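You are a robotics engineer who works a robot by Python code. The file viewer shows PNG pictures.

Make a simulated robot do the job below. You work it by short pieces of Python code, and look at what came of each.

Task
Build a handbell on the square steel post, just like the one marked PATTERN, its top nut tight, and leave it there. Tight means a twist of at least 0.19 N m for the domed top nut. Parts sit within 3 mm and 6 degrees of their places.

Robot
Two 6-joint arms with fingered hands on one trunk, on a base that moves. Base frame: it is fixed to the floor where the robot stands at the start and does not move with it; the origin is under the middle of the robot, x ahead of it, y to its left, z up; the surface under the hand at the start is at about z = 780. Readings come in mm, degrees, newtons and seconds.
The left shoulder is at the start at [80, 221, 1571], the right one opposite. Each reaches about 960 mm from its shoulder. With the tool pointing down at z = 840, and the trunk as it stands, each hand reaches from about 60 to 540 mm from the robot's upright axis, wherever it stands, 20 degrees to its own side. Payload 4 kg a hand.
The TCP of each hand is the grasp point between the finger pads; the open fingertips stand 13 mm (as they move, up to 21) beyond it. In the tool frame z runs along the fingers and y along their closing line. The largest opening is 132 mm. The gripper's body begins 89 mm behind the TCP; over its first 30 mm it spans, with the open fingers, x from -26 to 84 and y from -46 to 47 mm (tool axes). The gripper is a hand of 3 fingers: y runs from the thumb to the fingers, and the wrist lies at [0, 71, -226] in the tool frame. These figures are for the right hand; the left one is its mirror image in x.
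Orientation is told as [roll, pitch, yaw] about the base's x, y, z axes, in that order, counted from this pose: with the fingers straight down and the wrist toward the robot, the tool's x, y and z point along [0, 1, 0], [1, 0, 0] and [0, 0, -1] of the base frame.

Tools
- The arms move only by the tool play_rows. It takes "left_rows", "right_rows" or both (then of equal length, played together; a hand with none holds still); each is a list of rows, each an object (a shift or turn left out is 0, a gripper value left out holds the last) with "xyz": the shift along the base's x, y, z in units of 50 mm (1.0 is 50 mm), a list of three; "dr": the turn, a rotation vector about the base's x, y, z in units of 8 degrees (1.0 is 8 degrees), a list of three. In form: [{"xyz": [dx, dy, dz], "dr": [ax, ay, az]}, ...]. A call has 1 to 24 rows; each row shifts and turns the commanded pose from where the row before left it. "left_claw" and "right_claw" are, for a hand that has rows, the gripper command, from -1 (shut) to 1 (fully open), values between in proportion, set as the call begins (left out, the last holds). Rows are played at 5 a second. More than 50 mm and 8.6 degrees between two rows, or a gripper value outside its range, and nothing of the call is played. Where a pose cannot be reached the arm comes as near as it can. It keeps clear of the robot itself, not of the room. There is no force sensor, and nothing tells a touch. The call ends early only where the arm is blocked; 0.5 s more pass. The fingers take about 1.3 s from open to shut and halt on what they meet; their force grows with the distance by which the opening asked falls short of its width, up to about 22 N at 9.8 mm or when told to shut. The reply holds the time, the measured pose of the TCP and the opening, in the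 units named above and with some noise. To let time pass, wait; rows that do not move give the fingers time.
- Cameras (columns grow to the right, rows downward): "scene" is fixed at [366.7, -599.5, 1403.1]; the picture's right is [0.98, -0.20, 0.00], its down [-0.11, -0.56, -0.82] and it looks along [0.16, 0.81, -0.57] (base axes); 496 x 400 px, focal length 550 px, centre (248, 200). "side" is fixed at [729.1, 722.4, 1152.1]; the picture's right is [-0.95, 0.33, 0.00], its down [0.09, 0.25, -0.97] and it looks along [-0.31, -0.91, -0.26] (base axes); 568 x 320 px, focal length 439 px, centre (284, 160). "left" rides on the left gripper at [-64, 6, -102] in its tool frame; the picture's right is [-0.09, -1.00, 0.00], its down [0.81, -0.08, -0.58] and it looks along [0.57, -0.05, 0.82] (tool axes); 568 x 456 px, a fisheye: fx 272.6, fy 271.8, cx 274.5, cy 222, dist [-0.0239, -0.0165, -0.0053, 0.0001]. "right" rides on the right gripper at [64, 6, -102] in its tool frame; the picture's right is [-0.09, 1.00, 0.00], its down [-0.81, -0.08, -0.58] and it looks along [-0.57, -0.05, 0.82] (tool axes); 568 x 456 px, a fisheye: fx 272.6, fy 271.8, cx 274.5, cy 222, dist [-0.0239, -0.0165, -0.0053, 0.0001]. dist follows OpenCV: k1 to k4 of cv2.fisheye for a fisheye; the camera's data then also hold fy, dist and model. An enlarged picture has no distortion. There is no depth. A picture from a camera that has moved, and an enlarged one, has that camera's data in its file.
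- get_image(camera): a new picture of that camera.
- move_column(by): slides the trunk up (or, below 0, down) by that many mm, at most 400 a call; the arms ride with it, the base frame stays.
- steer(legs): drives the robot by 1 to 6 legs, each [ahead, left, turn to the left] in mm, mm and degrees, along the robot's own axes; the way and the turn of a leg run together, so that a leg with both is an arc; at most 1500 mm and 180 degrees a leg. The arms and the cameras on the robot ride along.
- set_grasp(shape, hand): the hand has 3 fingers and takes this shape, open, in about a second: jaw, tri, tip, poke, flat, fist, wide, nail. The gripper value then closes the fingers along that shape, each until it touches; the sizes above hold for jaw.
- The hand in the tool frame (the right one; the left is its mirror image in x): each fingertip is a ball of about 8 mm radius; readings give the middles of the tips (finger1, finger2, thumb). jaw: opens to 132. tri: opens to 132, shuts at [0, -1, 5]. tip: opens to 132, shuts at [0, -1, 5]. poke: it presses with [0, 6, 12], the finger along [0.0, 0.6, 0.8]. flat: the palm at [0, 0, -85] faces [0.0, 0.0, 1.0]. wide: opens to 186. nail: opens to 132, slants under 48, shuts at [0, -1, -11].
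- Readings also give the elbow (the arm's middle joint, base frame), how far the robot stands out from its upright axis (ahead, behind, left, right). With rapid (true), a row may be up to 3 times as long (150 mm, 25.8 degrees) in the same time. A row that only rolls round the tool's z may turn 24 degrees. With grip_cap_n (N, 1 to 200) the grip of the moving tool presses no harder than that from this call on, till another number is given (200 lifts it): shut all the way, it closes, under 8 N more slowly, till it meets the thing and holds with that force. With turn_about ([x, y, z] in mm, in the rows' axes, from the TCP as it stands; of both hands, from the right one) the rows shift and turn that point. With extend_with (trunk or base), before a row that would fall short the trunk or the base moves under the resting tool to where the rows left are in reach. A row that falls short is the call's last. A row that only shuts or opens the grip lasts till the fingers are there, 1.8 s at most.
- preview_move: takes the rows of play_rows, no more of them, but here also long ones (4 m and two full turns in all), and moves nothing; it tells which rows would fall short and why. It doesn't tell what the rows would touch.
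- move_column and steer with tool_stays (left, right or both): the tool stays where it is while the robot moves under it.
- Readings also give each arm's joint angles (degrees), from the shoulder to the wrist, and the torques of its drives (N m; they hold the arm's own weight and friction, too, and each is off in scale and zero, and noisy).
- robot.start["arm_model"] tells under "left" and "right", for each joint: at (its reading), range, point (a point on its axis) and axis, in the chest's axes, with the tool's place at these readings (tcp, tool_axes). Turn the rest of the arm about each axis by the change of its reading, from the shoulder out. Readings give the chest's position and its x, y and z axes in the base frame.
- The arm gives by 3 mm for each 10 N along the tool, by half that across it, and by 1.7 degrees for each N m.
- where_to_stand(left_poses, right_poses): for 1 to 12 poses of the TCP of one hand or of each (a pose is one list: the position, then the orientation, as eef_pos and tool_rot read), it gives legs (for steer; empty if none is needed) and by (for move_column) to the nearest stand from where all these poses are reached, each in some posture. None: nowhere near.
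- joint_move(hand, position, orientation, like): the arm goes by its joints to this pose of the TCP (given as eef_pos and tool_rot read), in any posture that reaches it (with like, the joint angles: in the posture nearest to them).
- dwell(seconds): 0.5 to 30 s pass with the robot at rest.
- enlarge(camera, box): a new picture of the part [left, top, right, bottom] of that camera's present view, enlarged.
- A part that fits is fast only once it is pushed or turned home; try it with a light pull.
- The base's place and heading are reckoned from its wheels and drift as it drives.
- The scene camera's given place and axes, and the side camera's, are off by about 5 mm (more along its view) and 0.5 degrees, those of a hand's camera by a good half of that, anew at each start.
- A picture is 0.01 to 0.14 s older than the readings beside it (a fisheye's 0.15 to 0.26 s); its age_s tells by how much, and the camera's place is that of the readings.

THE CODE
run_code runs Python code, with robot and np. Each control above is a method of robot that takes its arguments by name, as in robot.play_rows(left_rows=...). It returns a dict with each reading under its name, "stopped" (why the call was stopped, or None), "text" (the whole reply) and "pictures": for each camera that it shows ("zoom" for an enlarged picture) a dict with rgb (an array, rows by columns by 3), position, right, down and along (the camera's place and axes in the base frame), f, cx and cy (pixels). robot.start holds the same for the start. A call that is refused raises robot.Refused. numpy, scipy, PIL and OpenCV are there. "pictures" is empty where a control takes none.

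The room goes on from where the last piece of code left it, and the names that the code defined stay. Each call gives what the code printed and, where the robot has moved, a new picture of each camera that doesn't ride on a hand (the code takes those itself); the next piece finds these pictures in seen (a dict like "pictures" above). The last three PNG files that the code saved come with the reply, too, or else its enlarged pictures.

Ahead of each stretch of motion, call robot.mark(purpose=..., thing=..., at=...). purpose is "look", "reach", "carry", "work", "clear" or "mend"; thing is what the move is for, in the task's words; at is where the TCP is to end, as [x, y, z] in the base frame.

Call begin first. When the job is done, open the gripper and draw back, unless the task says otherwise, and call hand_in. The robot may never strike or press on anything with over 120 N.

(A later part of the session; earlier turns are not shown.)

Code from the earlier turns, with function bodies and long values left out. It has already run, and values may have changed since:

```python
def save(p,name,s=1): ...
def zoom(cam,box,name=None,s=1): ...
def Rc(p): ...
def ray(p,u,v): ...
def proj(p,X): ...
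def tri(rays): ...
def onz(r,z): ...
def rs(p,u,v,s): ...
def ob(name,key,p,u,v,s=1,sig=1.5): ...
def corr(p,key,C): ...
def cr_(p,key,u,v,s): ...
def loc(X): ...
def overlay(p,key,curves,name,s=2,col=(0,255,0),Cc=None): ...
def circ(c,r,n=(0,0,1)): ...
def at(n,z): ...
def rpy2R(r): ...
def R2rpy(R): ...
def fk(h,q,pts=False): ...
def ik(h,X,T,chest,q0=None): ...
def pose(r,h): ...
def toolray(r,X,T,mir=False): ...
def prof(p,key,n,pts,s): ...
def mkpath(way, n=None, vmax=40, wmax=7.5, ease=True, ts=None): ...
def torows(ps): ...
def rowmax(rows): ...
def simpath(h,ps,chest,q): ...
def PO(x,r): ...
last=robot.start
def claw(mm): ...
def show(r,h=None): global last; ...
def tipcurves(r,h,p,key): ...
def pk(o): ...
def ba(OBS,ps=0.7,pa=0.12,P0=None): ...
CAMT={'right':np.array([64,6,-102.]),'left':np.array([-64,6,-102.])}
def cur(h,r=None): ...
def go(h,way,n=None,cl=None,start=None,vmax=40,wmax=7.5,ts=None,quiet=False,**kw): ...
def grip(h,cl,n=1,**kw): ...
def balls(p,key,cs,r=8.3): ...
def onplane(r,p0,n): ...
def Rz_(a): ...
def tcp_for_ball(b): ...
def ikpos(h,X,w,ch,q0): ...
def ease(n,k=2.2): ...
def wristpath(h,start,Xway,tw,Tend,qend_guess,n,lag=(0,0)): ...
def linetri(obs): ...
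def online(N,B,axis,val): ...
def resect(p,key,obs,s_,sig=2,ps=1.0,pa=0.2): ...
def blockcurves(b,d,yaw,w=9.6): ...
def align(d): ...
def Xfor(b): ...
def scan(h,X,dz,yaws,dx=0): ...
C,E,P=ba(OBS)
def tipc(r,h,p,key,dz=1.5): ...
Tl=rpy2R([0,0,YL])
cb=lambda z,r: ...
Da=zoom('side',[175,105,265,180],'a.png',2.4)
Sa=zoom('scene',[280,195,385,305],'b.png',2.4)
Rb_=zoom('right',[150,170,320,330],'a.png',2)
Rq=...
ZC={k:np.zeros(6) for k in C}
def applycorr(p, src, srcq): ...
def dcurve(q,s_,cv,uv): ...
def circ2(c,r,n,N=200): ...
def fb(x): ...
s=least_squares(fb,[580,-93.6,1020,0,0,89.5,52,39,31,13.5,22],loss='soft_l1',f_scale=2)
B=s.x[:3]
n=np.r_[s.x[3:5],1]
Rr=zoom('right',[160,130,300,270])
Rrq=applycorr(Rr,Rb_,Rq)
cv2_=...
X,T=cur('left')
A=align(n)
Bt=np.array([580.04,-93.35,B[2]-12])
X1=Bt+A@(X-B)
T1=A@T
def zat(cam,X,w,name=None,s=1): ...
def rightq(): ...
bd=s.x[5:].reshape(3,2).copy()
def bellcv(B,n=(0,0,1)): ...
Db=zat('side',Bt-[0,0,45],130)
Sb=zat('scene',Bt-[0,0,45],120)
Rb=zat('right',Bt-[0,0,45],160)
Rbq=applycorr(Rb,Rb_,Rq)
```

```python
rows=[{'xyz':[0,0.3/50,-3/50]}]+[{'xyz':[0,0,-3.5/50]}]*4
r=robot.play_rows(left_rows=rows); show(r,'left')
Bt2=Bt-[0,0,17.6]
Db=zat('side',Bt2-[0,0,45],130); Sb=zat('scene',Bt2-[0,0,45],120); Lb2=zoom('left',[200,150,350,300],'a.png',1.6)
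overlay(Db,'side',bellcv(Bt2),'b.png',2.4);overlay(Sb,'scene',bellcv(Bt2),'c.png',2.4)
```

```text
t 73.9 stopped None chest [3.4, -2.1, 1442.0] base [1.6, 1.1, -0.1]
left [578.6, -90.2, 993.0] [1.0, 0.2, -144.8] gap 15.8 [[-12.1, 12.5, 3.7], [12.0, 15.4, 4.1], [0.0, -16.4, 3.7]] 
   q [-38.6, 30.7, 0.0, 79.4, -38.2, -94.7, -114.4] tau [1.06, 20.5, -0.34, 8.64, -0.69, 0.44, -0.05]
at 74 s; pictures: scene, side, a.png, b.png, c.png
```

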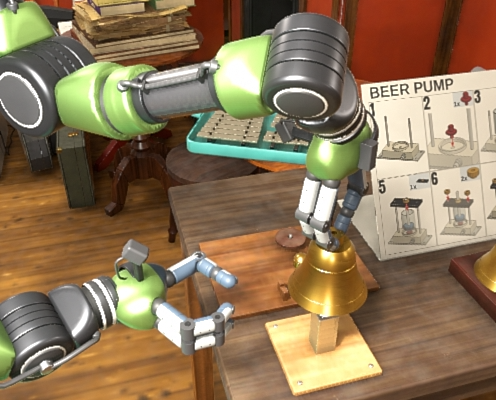

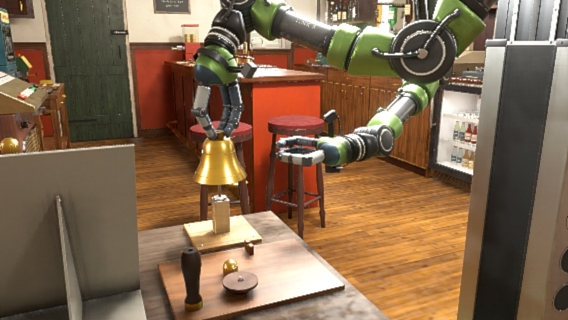

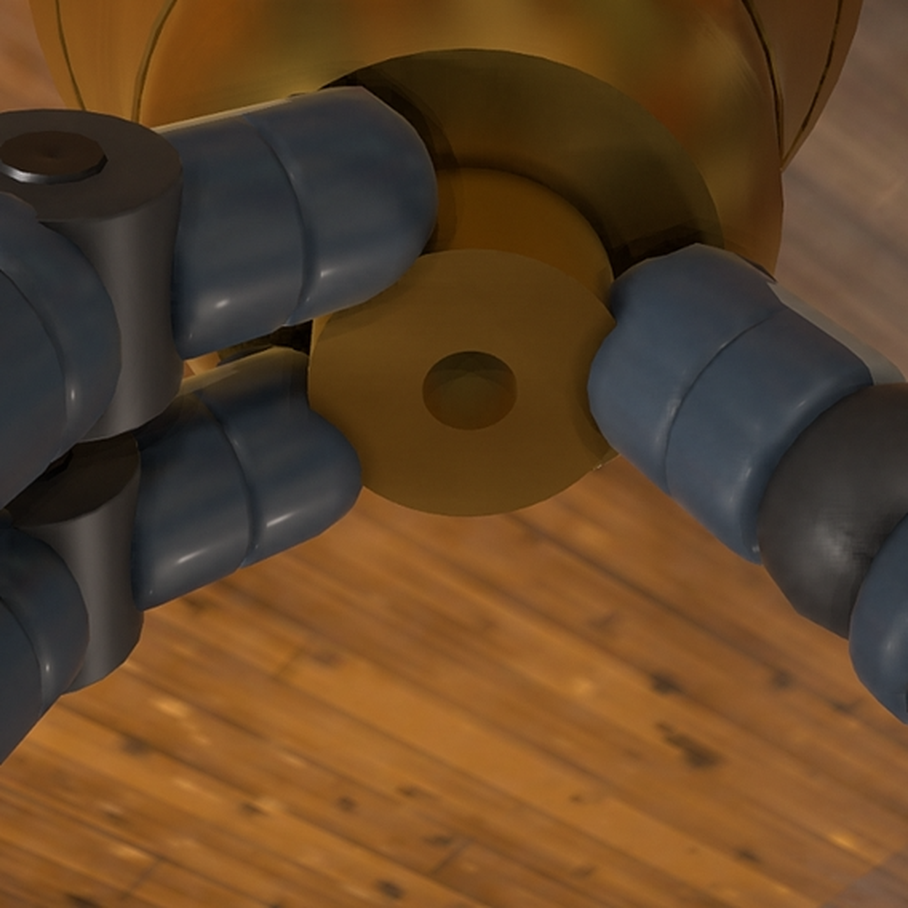

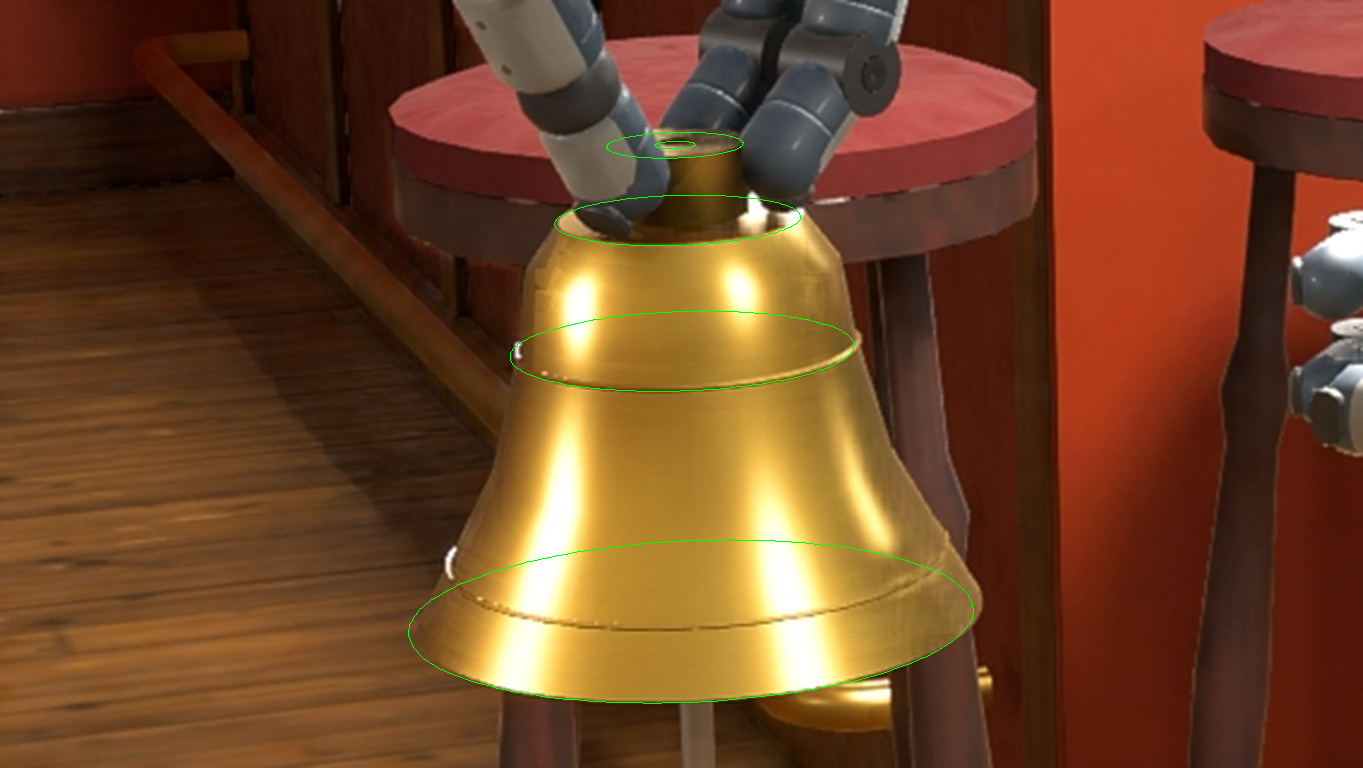

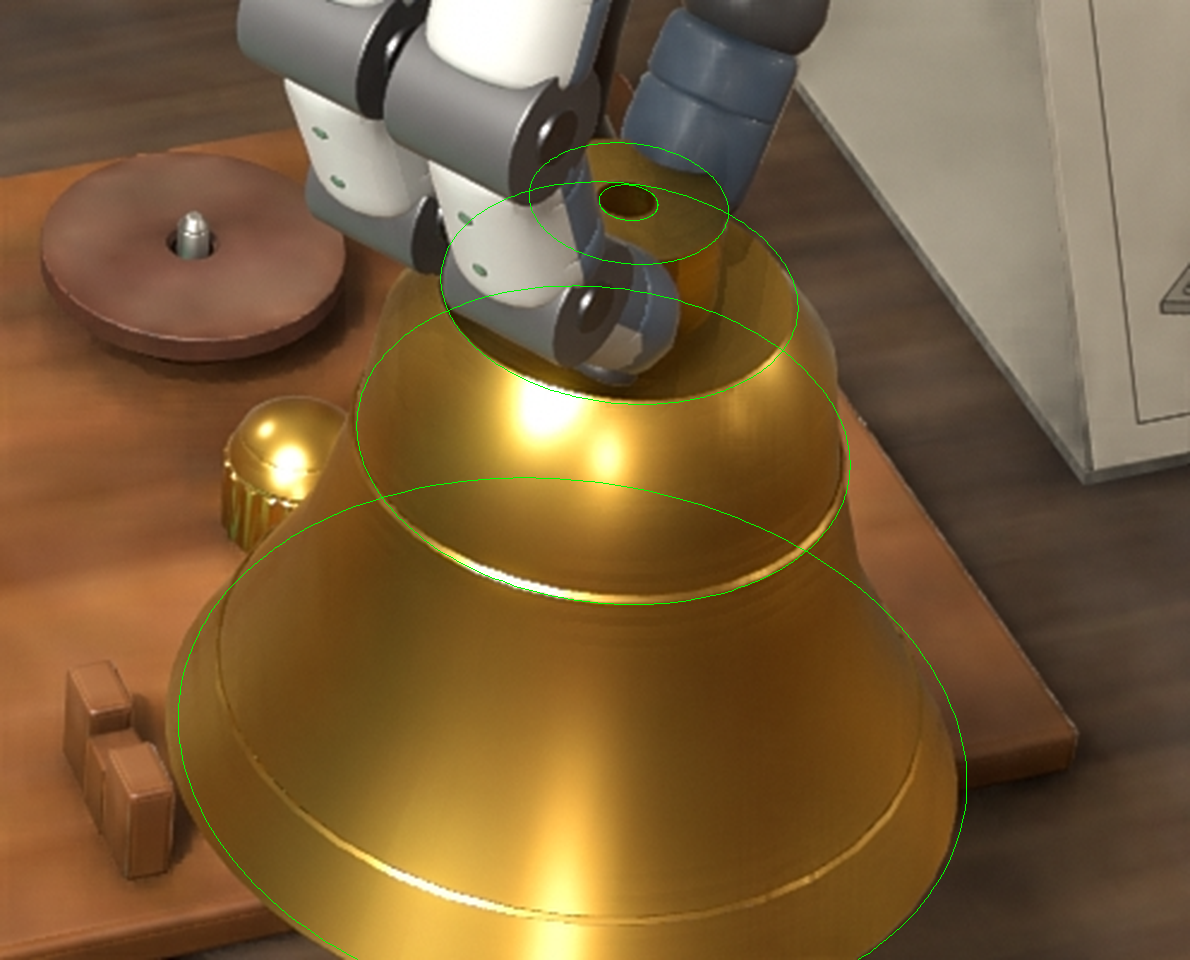

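```python
rows=[{'xyz':[0.3/50,0,-4/50]}]+[{'xyz':[0,0,-4/50]}]*2
r=robot.play_rows(left_rows=rows); show(r,'left')
Bt2=Bt-[0,0,29.6]
Db=zat('side',Bt2-[0,0,45],130); Sb=zat('scene',Bt2-[0,0,45],120); Lb2=zoom('left',[200,150,350,300],'a.png',1.6)
overlay(Db,'side',bellcv(Bt2),'b.png',2.4);overlay(Sb,'scene',bellcv(Bt2),'c.png',2.4)
```

```text
t 75.0 stopped None chest [3.4, -2.1, 1442.0] base [1.6, 1.1, -0.1]
left [580.0, -91.5, 980.6] [1.0, 0.2, -144.8] gap 15.8 [[-12.1, 12.5, 3.7], [12.0, 15.4, 4.1], [0.0, -16.4, 3.7]] 
   q [-38.6, 30.4, 0.0, 77.8, -38.1, -93.2, -113.2] tau [0.21, 20.23, -0.47, 8.71, -0.77, 0.58, 0.1]
at 75 s; pictures: scene, side, a.png, b.png, c.png
```

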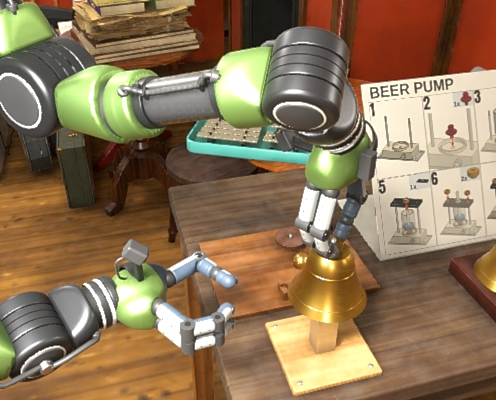

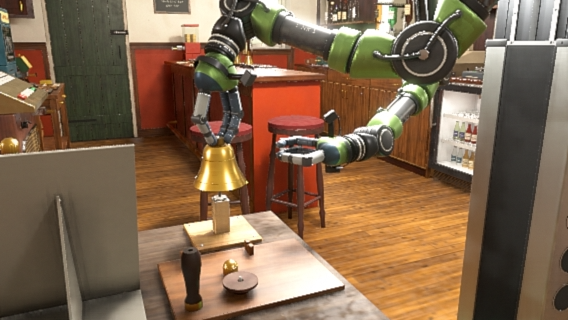

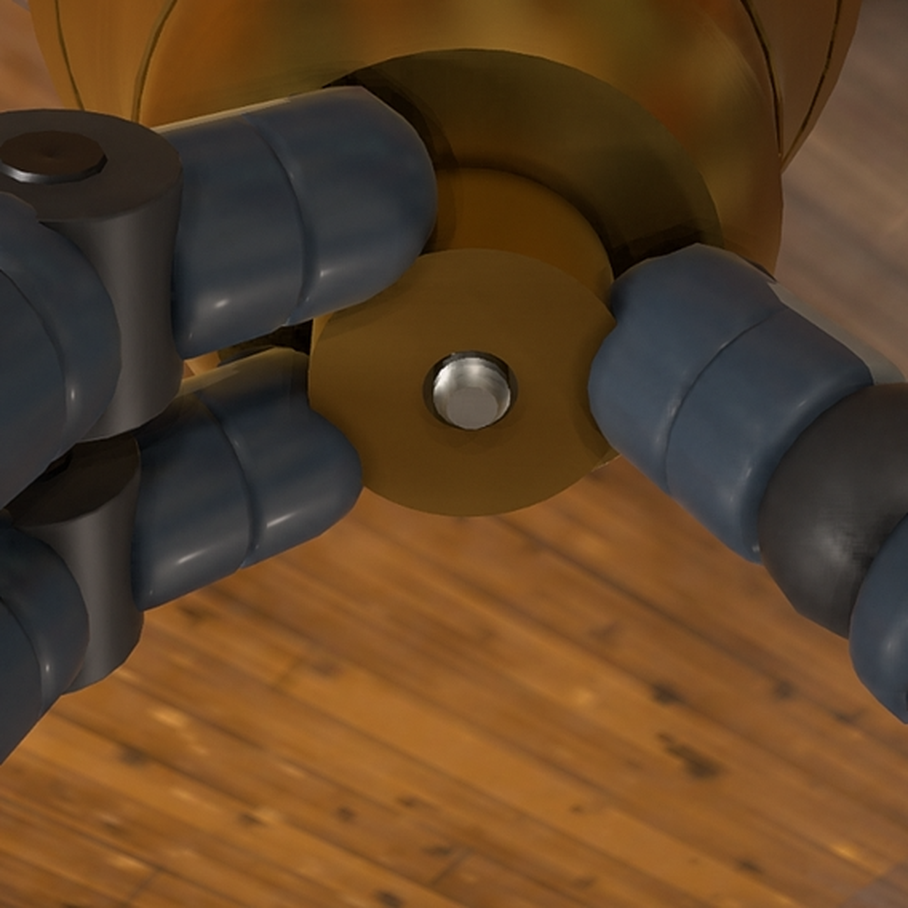

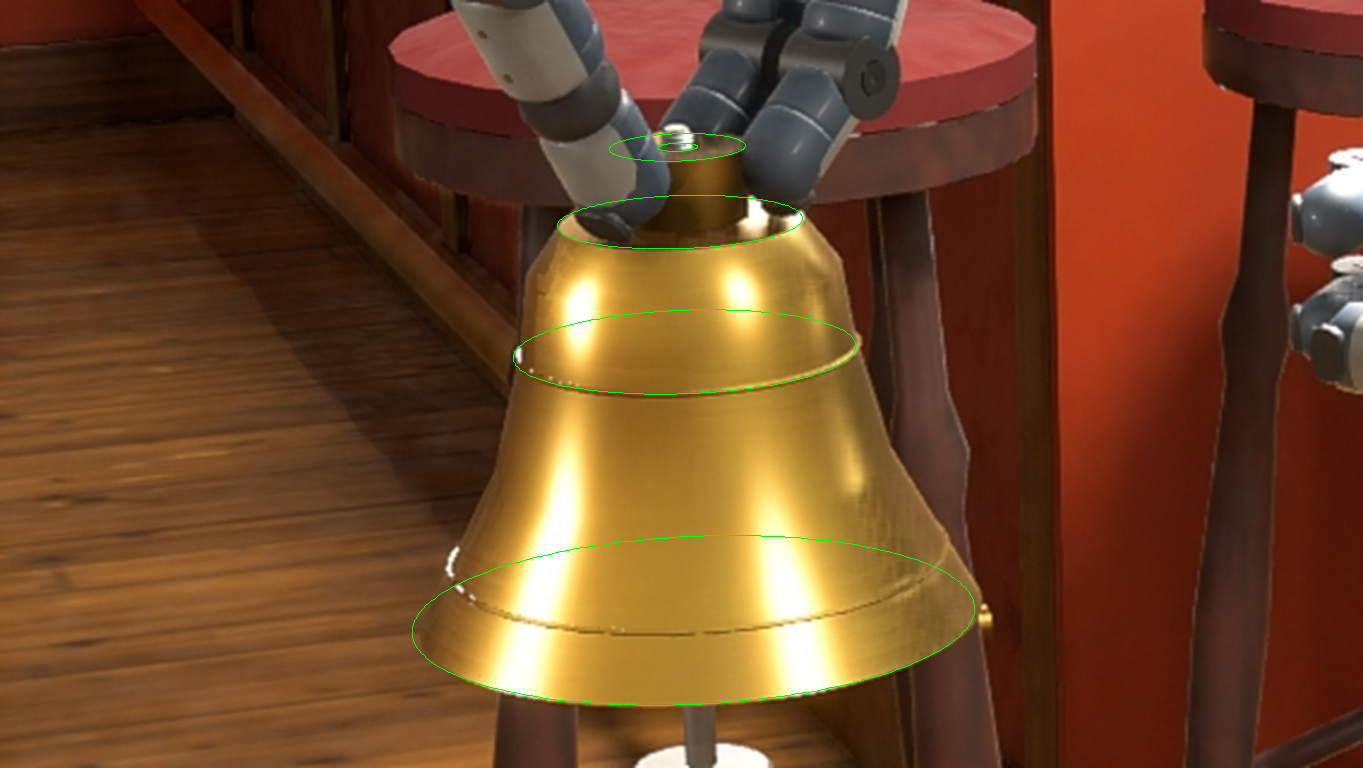

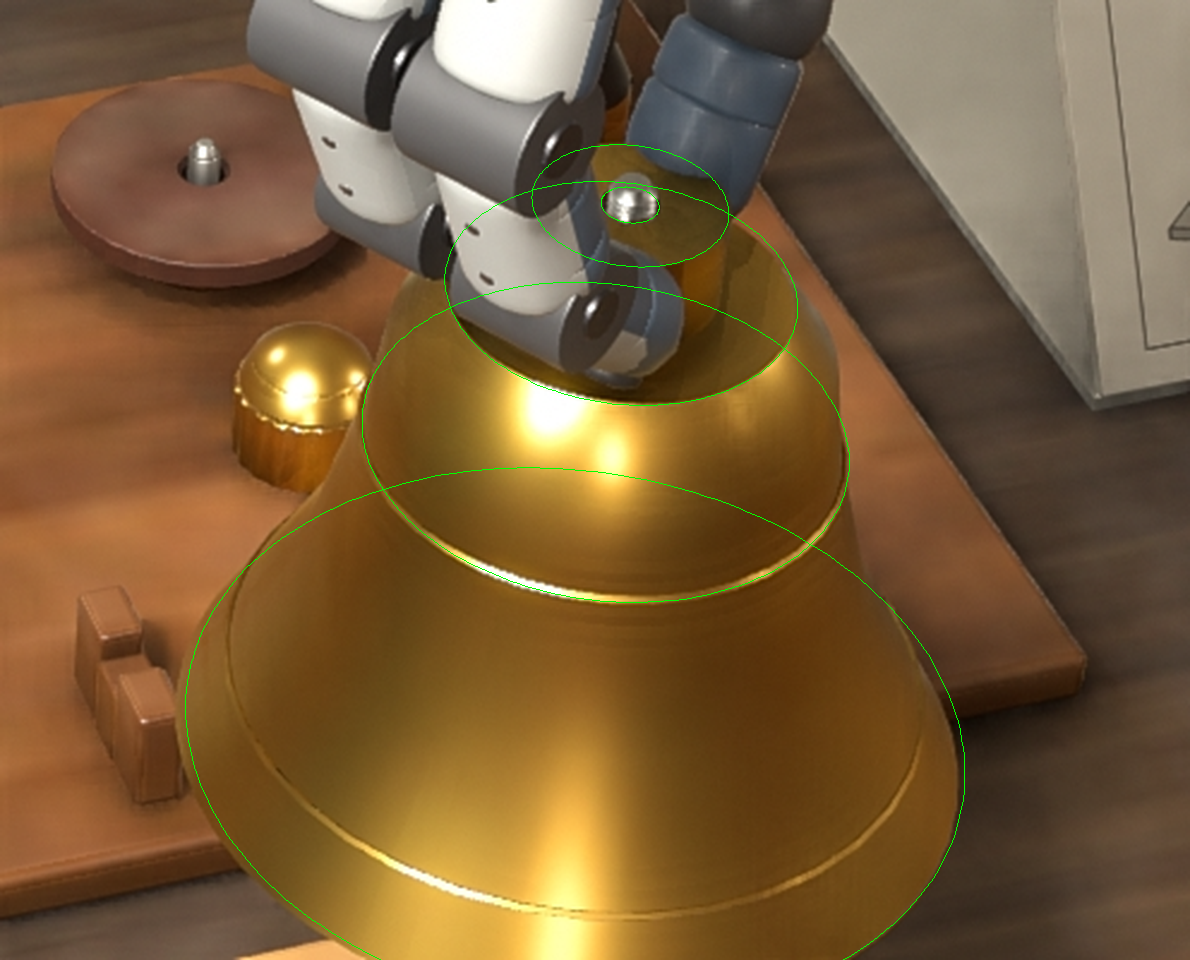

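```python
X,T=cur('left'); print(X)
X1=X+[0.2,0,0]; X1[2]=904
r=go('left',[(X1,T)],n=8,start=(X,T))
Db=zat('side',[580,-94,930],150,'b.png',2.4); Sb=zat('scene',[580,-94,900],150,'c.png',2.4); Rb=zat('right',[580,-94,950],160,'a.png',2)
print(cur('left')[0])
```

```text
[578.9  -90.79 981.03]
(np.float64(12.64627041152568), np.float64(0.0), 8)
t 77.1 stopped None chest [3.3, -2.0, 1442.0] base [1.6, 1.1, -0.1]
left [579.8, -90.9, 905.3] [1.0, 0.2, -144.8] gap 15.8 [[-12.1, 12.5, 3.7], [12.0, 15.4, 4.1], [0.0, -16.4, 3.7]] 
   q [-38.6, 29.0, 0.0, 67.2, -38.3, -83.7, -105.8] tau [0.67, 20.44, -0.6, 7.85, -0.66, 0.42, -0.07]
[578.6  -90.84 904.63]
at 77 s; pictures: scene, side, b.png, c.png, a.png
```

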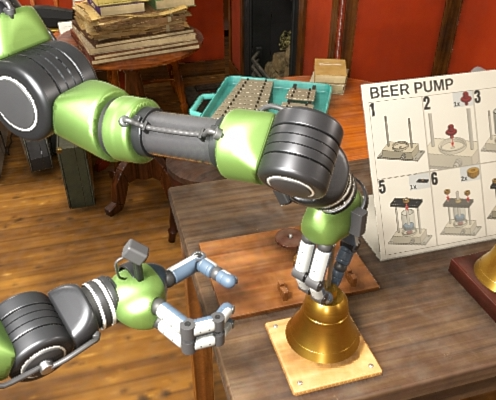

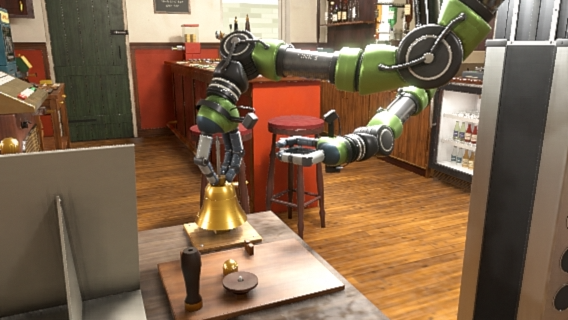

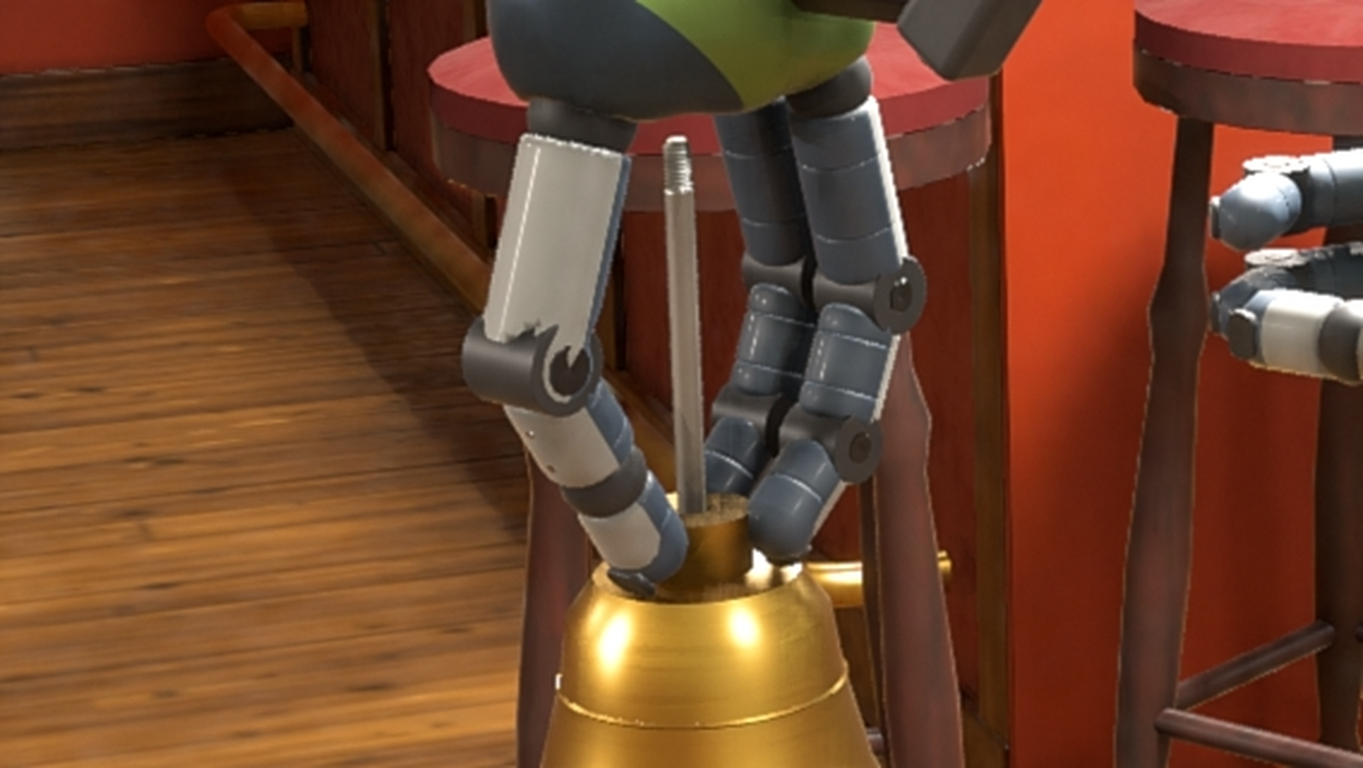

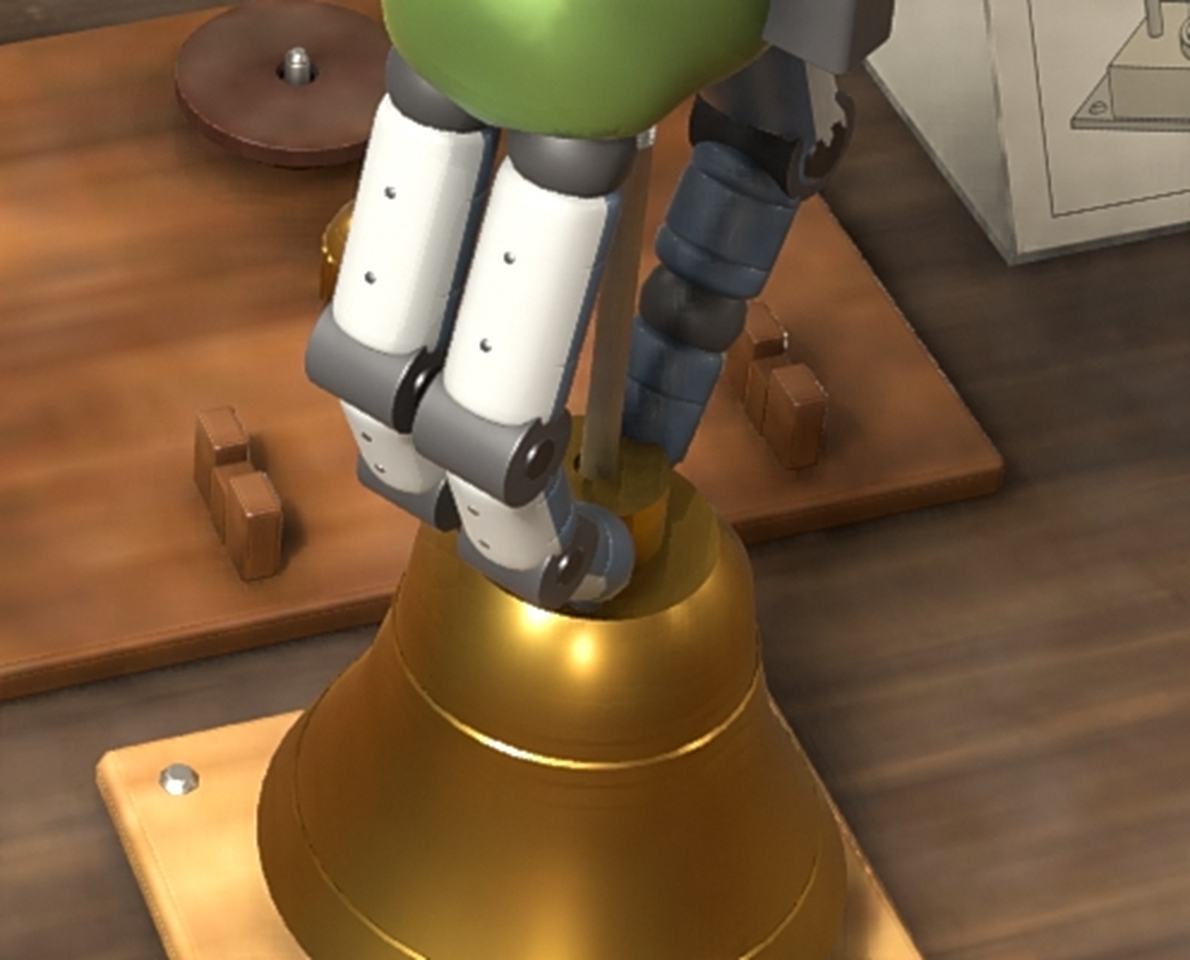

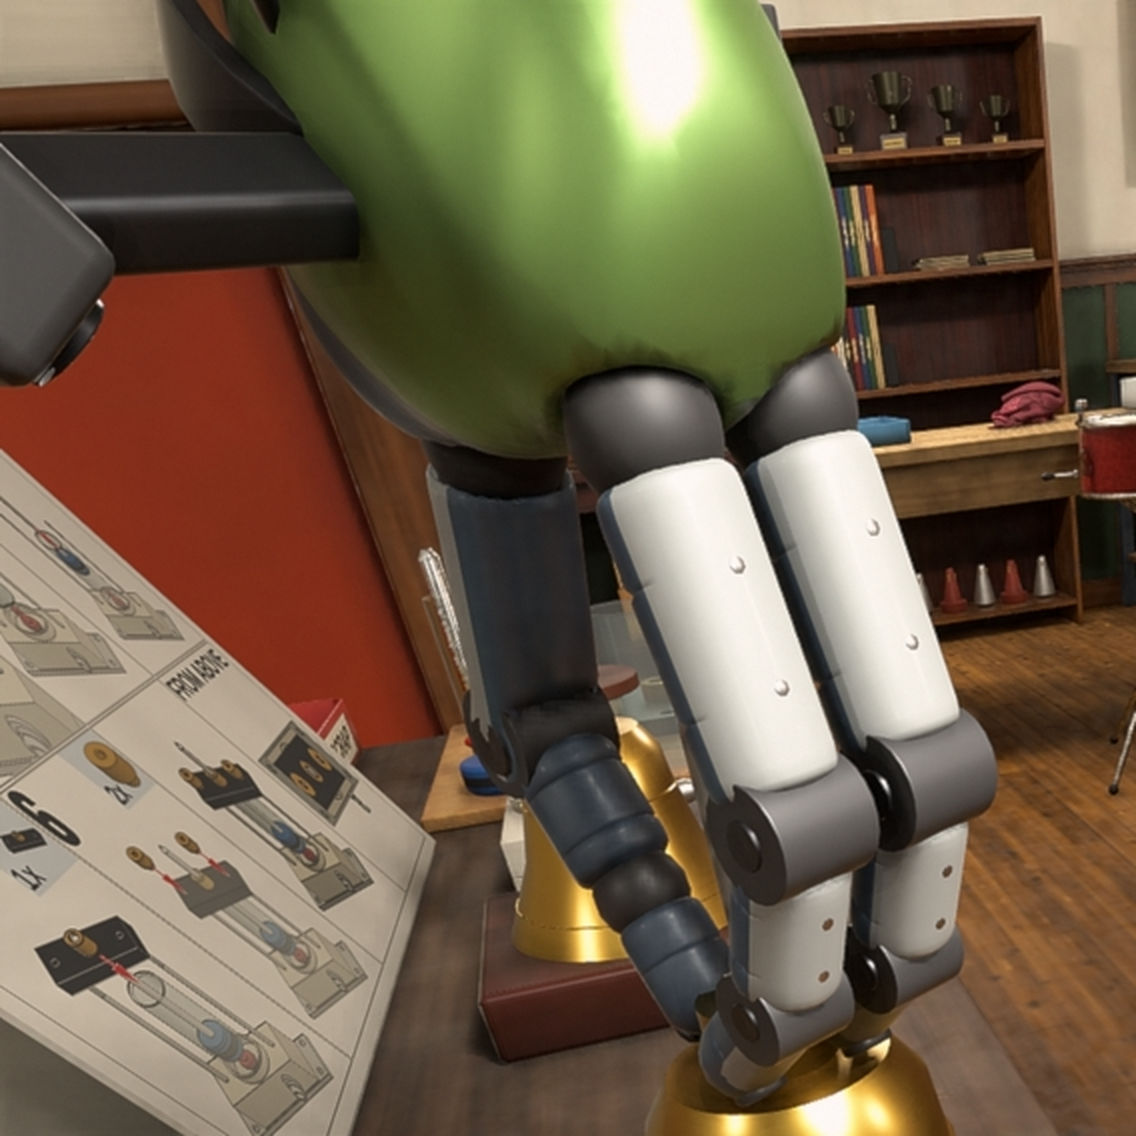

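```python
r=robot.play_rows(left_rows=[{'xyz':[0.2/50,0,-2.6/50]},{'xyz':[0,0,-2.0/50]}]); show(r,'left')
robot.mark(purpose='clear',thing='bell',at=[579.0,-91.0,1005.0])
r=grip('left',claw(72),1)
Db=zat('side',[580,-94,880],170,'b.png',2.4); Sb=zat('scene',[580,-94,860],150,'c.png',2.4)
```

```text
t 77.9 stopped None chest [3.3, -2.0, 1442.0] base [1.6, 1.1, -0.1]
left [578.6, -91.6, 899.6] [1.0, 0.2, -144.8] gap 15.5 [[-11.2, 12.3, 4.9], [12.0, 15.4, 4.1], [0.0, -16.4, 3.7]] 
   q [-38.6, 29.1, 0.0, 66.3, -38.3, -83.1, -105.3] tau [-0.66, 20.95, -0.5, 8.94, -0.86, 0.39, 0.06]
t 79.3 stopped None chest [2.9, -0.6, 1441.6] base [1.6, 1.1, -0.1]
left [578.8, -91.4, 899.8] [1.0, 0.2, -144.8] gap 71.4 [[-12.0, 43.1, 4.9], [11.6, 44.3, 5.3], [0.1, -44.2, 3.9]] 
   q [-38.5, 29.1, 0.0, 66.3, -38.3, -83.0, -105.3] tau [-0.16, 17.5, -0.43, 6.82, -0.47, 0.24, 0.0]
at 79 s; pictures: scene, side, b.png, c.png
```

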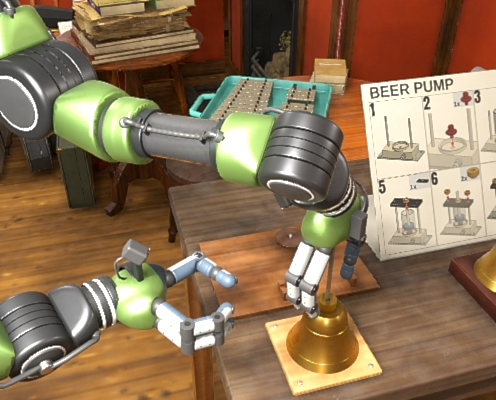

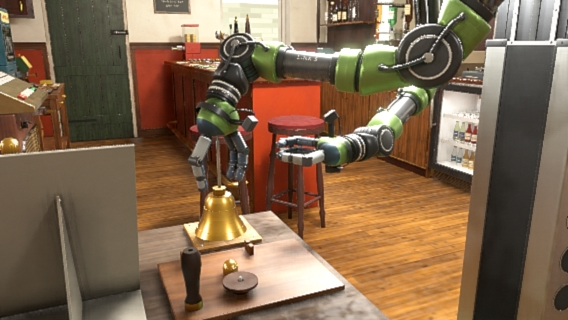

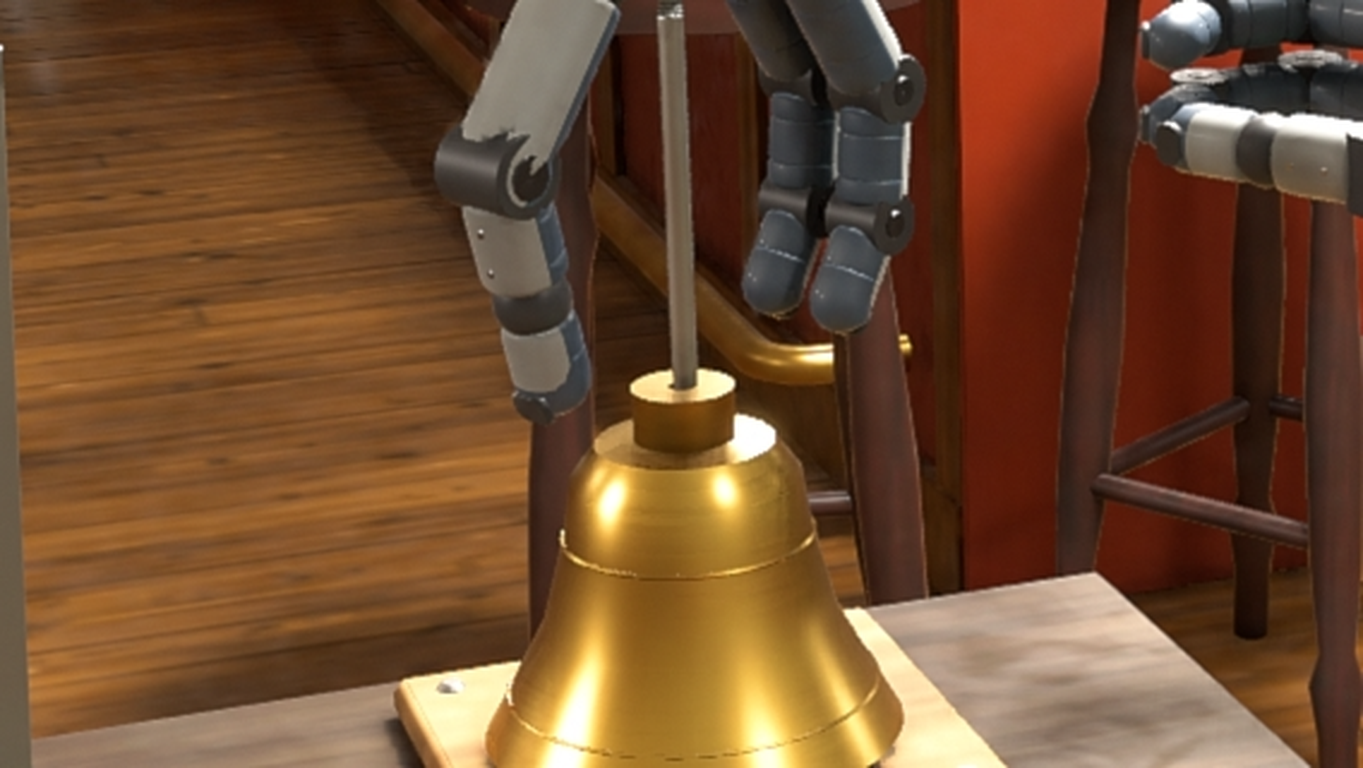

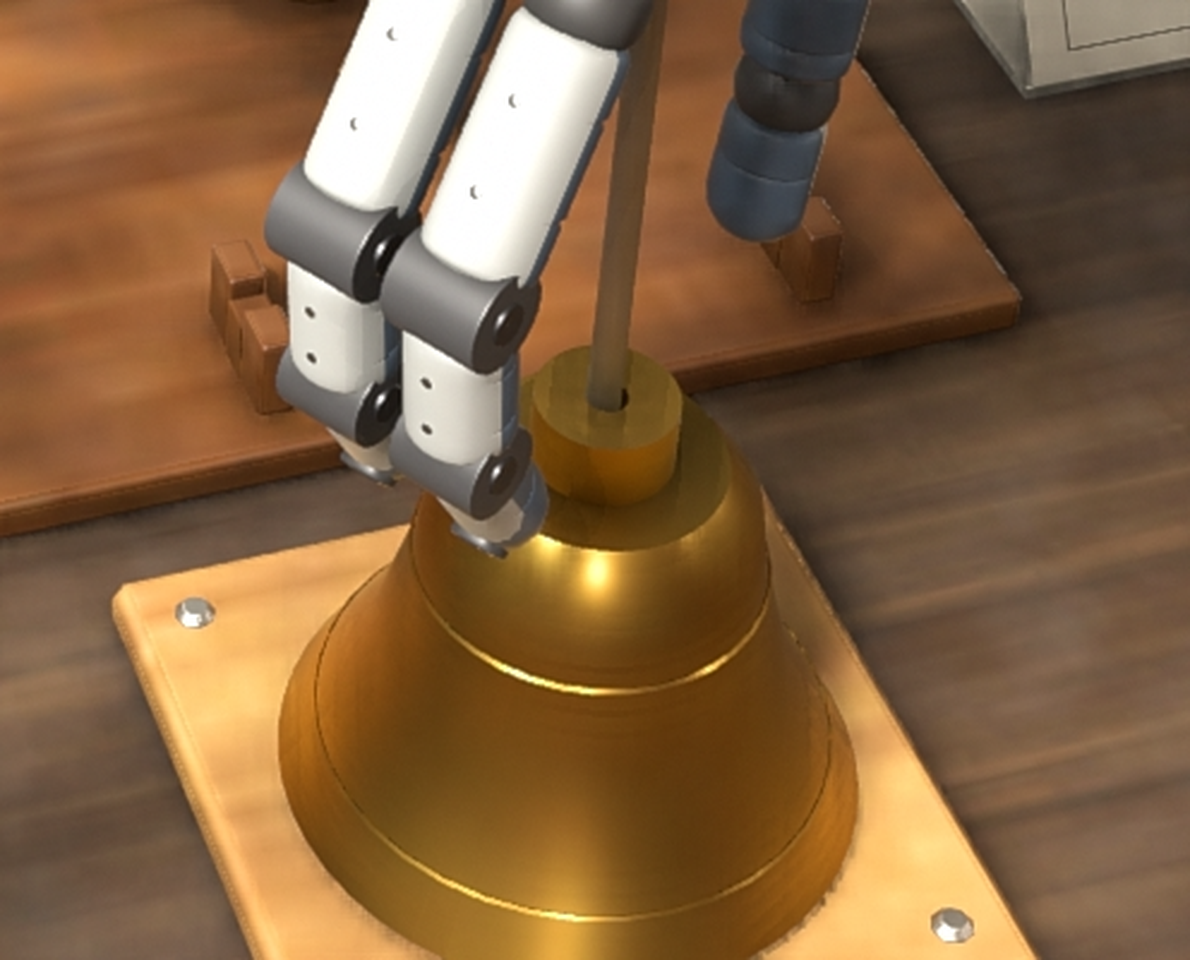

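```python
Bs,e=tri([cr_(Db,'side',682,385,2.4),cr_(Sb,'scene',607,396,2.4)]); print(Bs,e)
X,T=cur('left')
Td=rpy2R([0,0,-135])
Xd=P['disc'].copy(); print(Xd)
Xd=np.array([594.5,135.8,809.0])-Td@[0,1.1,0]
robot.mark(purpose='reach',thing='leather disc',at=[float(v) for v in Xd])
way=[(X+[0,0,60],T),(np.array([X[0]-3,X[1]+6,1006]),Tl),(np.array([580,-20,1005.]),rpy2R([0,0,-141])),(np.array([592,105,925.]),Td),(Xd+[0,0,40],Td)]
ps=mkpath([(X,T)]+way,n=15); print(np.array([p[0] for p in ps]).round(0)); print(rowmax(torows(ps)))
print(robot.preview_move(left_rows=torows(ps))['text'])
```

```text
[580.77 -93.47 880.23] [0.25 0.25]
[594.51 135.76 806.32]
[[ 579.  -91.  900.]
 [ 579.  -91.  910.]
 [ 579.  -91.  934.]
 [ 579.  -91.  965.]
 [ 576.  -87. 1001.]
 [ 577.  -73. 1006.]
 [ 579.  -36. 1005.]
 [ 581.   -5. 1003.]
 [ 584.   24.  993.]
 [ 587.   53.  976.]
 [ 589.   79.  954.]
 [ 591.  100.  932.]
 [ 593.  115.  909.]
 [ 594.  128.  881.]
 [ 595.  135.  858.]
 [ 595.  137.  849.]]
(np.float64(36.75279611207179), np.float64(1.8925767267851923), 15)
every row is in reach
left fingertips at the last pose, as now bent (base frame): [[557.0, 115.0, 844.0], [573.0, 97.0, 844.0], [628.0, 169.0, 845.0]]
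at 79 s; pictures: scene, side
```

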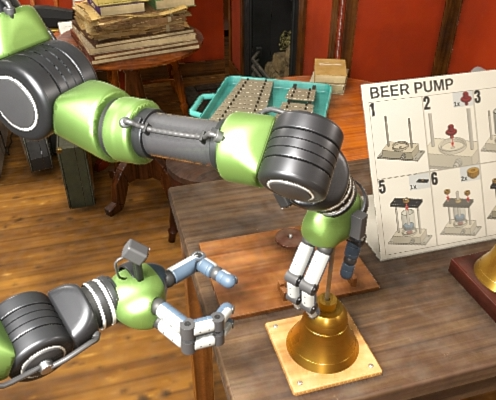

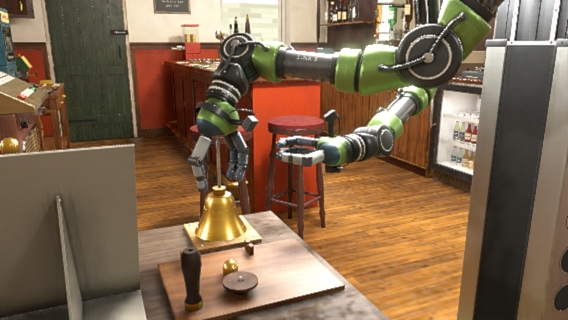

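```python
P['boss']=Bs
r=robot.play_rows(left_rows=torows(ps)); show(r,'left')
Ld=zoom('left',[170,90,380,300],'a.png',1.8); Dd=zat('side',[600,135,825],110,'b.png',2.4); Sd=zat('scene',[595,135,820],90,'c.png',2.4)
print(cur('left'))
```

```text
t 83.4 stopped None chest [2.3, -0.5, 1441.7] base [1.6, 1.1, -0.1]
left [597.2, 137.9, 849.8] [0.1, -0.1, -135.2] gap 71.7 [[-12.4, 43.7, 4.0], [11.6, 44.3, 5.3], [0.1, -44.2, 3.9]] 
   q [-16.0, 15.9, 0.0, 77.9, -35.5, -74.5, -115.3] tau [-0.13, 15.18, -0.71, 6.92, -0.46, 0.26, 0.02]
(array([595.93, 137.58, 849.35]), array([[ 0.7 , -0.71, -0.  ],
       [-0.71, -0.7 , -0.  ],
       [ 0.  ,  0.  , -1.  ]]))
at 83 s; pictures: scene, side, a.png, b.png, c.png
```

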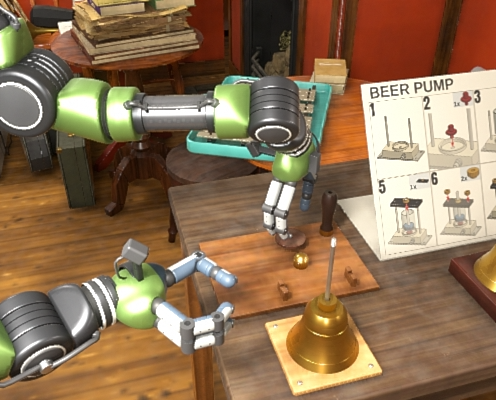

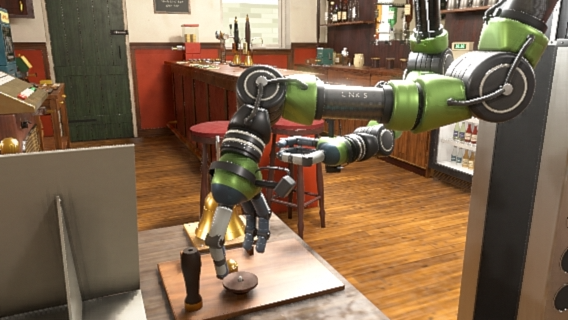

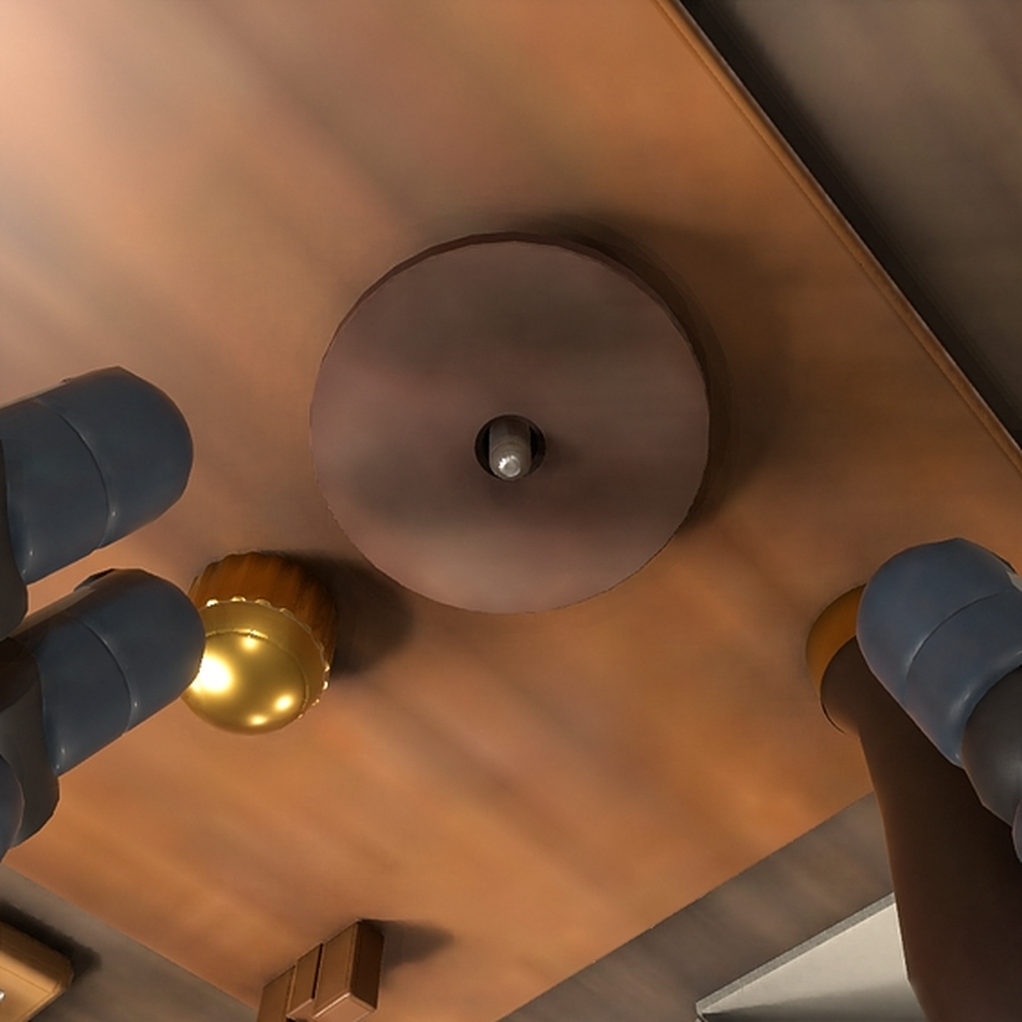

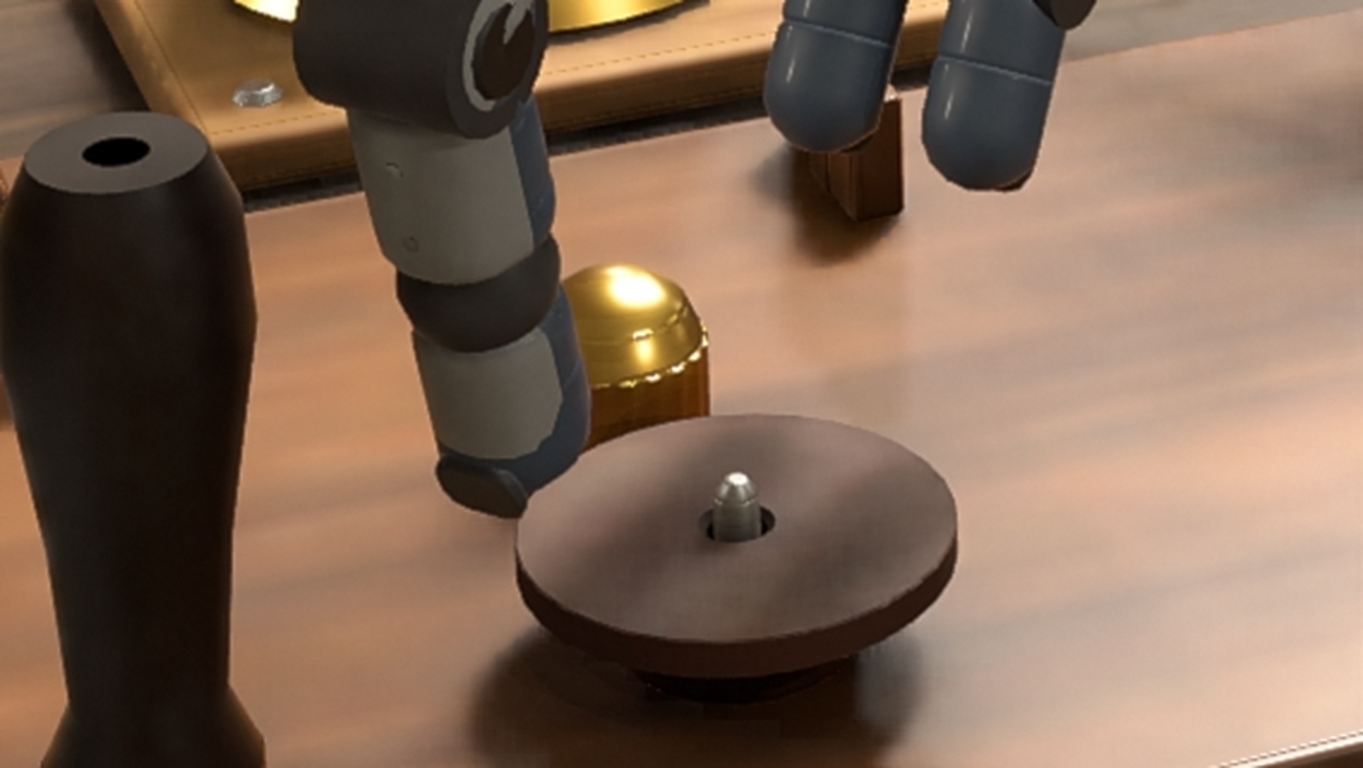

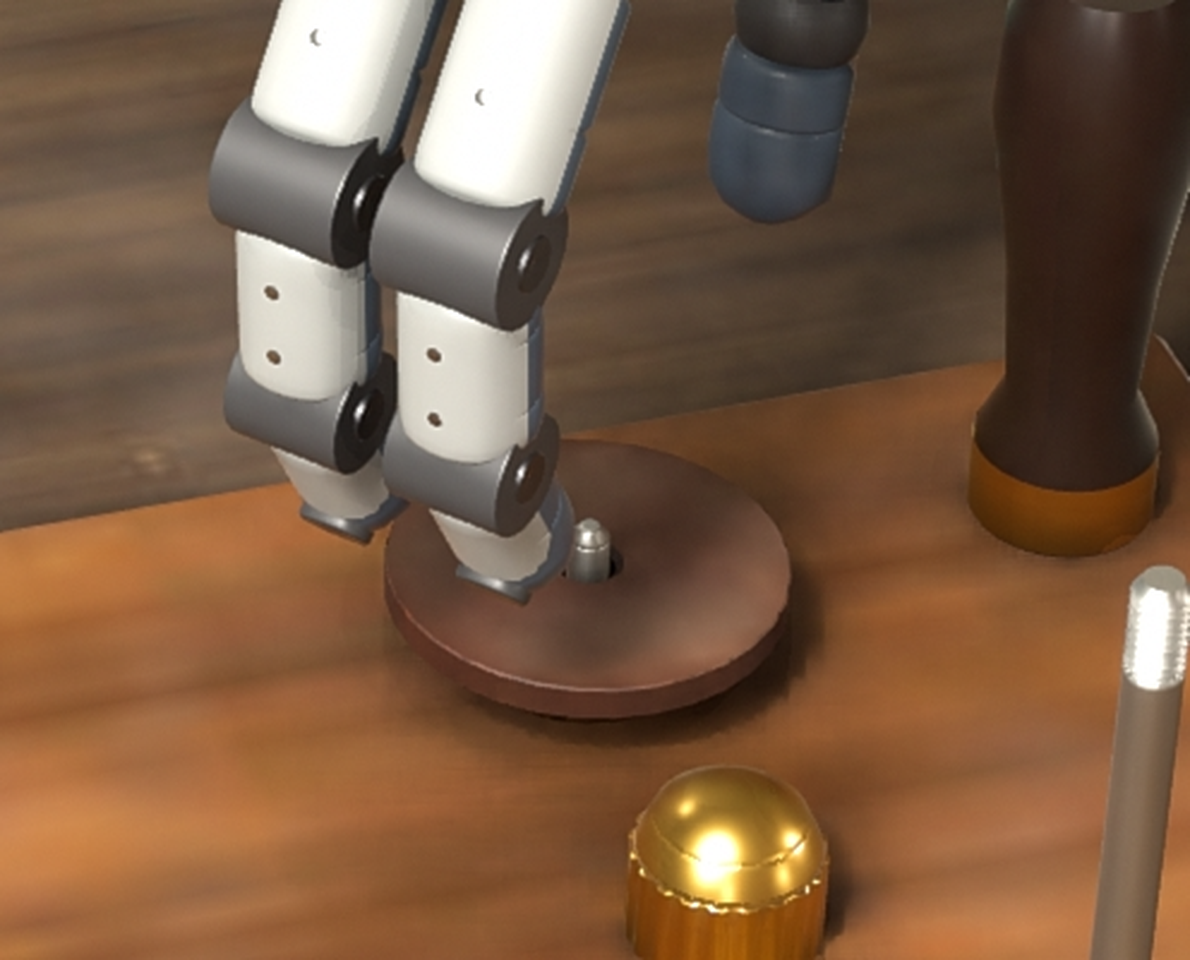

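```python
X,T=cur('left')
c1,e=tri([cr_(Ld,'left',510,447,1.8),cr_(Dd,'side',737,523,2.4),cr_(Sd,'scene',591,566,2.4)]); print(c1,e)
o,d=cr_(Ld,'left',510,447,1.8); h=o+d*(806.3-o[2])/d[2]; print('left only',h, 'in tool',T.T@(h-X), 'cam-based tool',T.T@(h-(np.array(Ld['position'])-T@CAMT['left'])))
tips=np.array(last['left_fingertips'])
def ballcv(p,key,X,T,tips,r=8,Cc=None):
    o=corr(p,key,Cc or C)['position']; return [circ(X+T@t,r,X+T@t-o) for t in tips]
dc=[circ(P['disc'],27),circ(P['disc']-[0,0,4.5],27),circ(P['disc'],4.5)]
overlay(Dd,'side',dc+ballcv(Dd,'side',X,T,tips),'b.png',2.4); overlay(Sd,'scene',dc+ballcv(Sd,'scene',X,T,tips),'c.png',2.4); overlay(Ld,'left',dc+ballcv(Ld,'left',X,T,tips),'a.png',1.8)
```

```text
[594.77 134.36 805.91] [0.97 0.91 0.22]
left only [595.42 133.76 806.3 ] in tool [ 2.27  2.98 43.06] cam-based tool [ 2.95  1.85 42.61]
at 83 s; pictures: b.png, c.png, a.png
```

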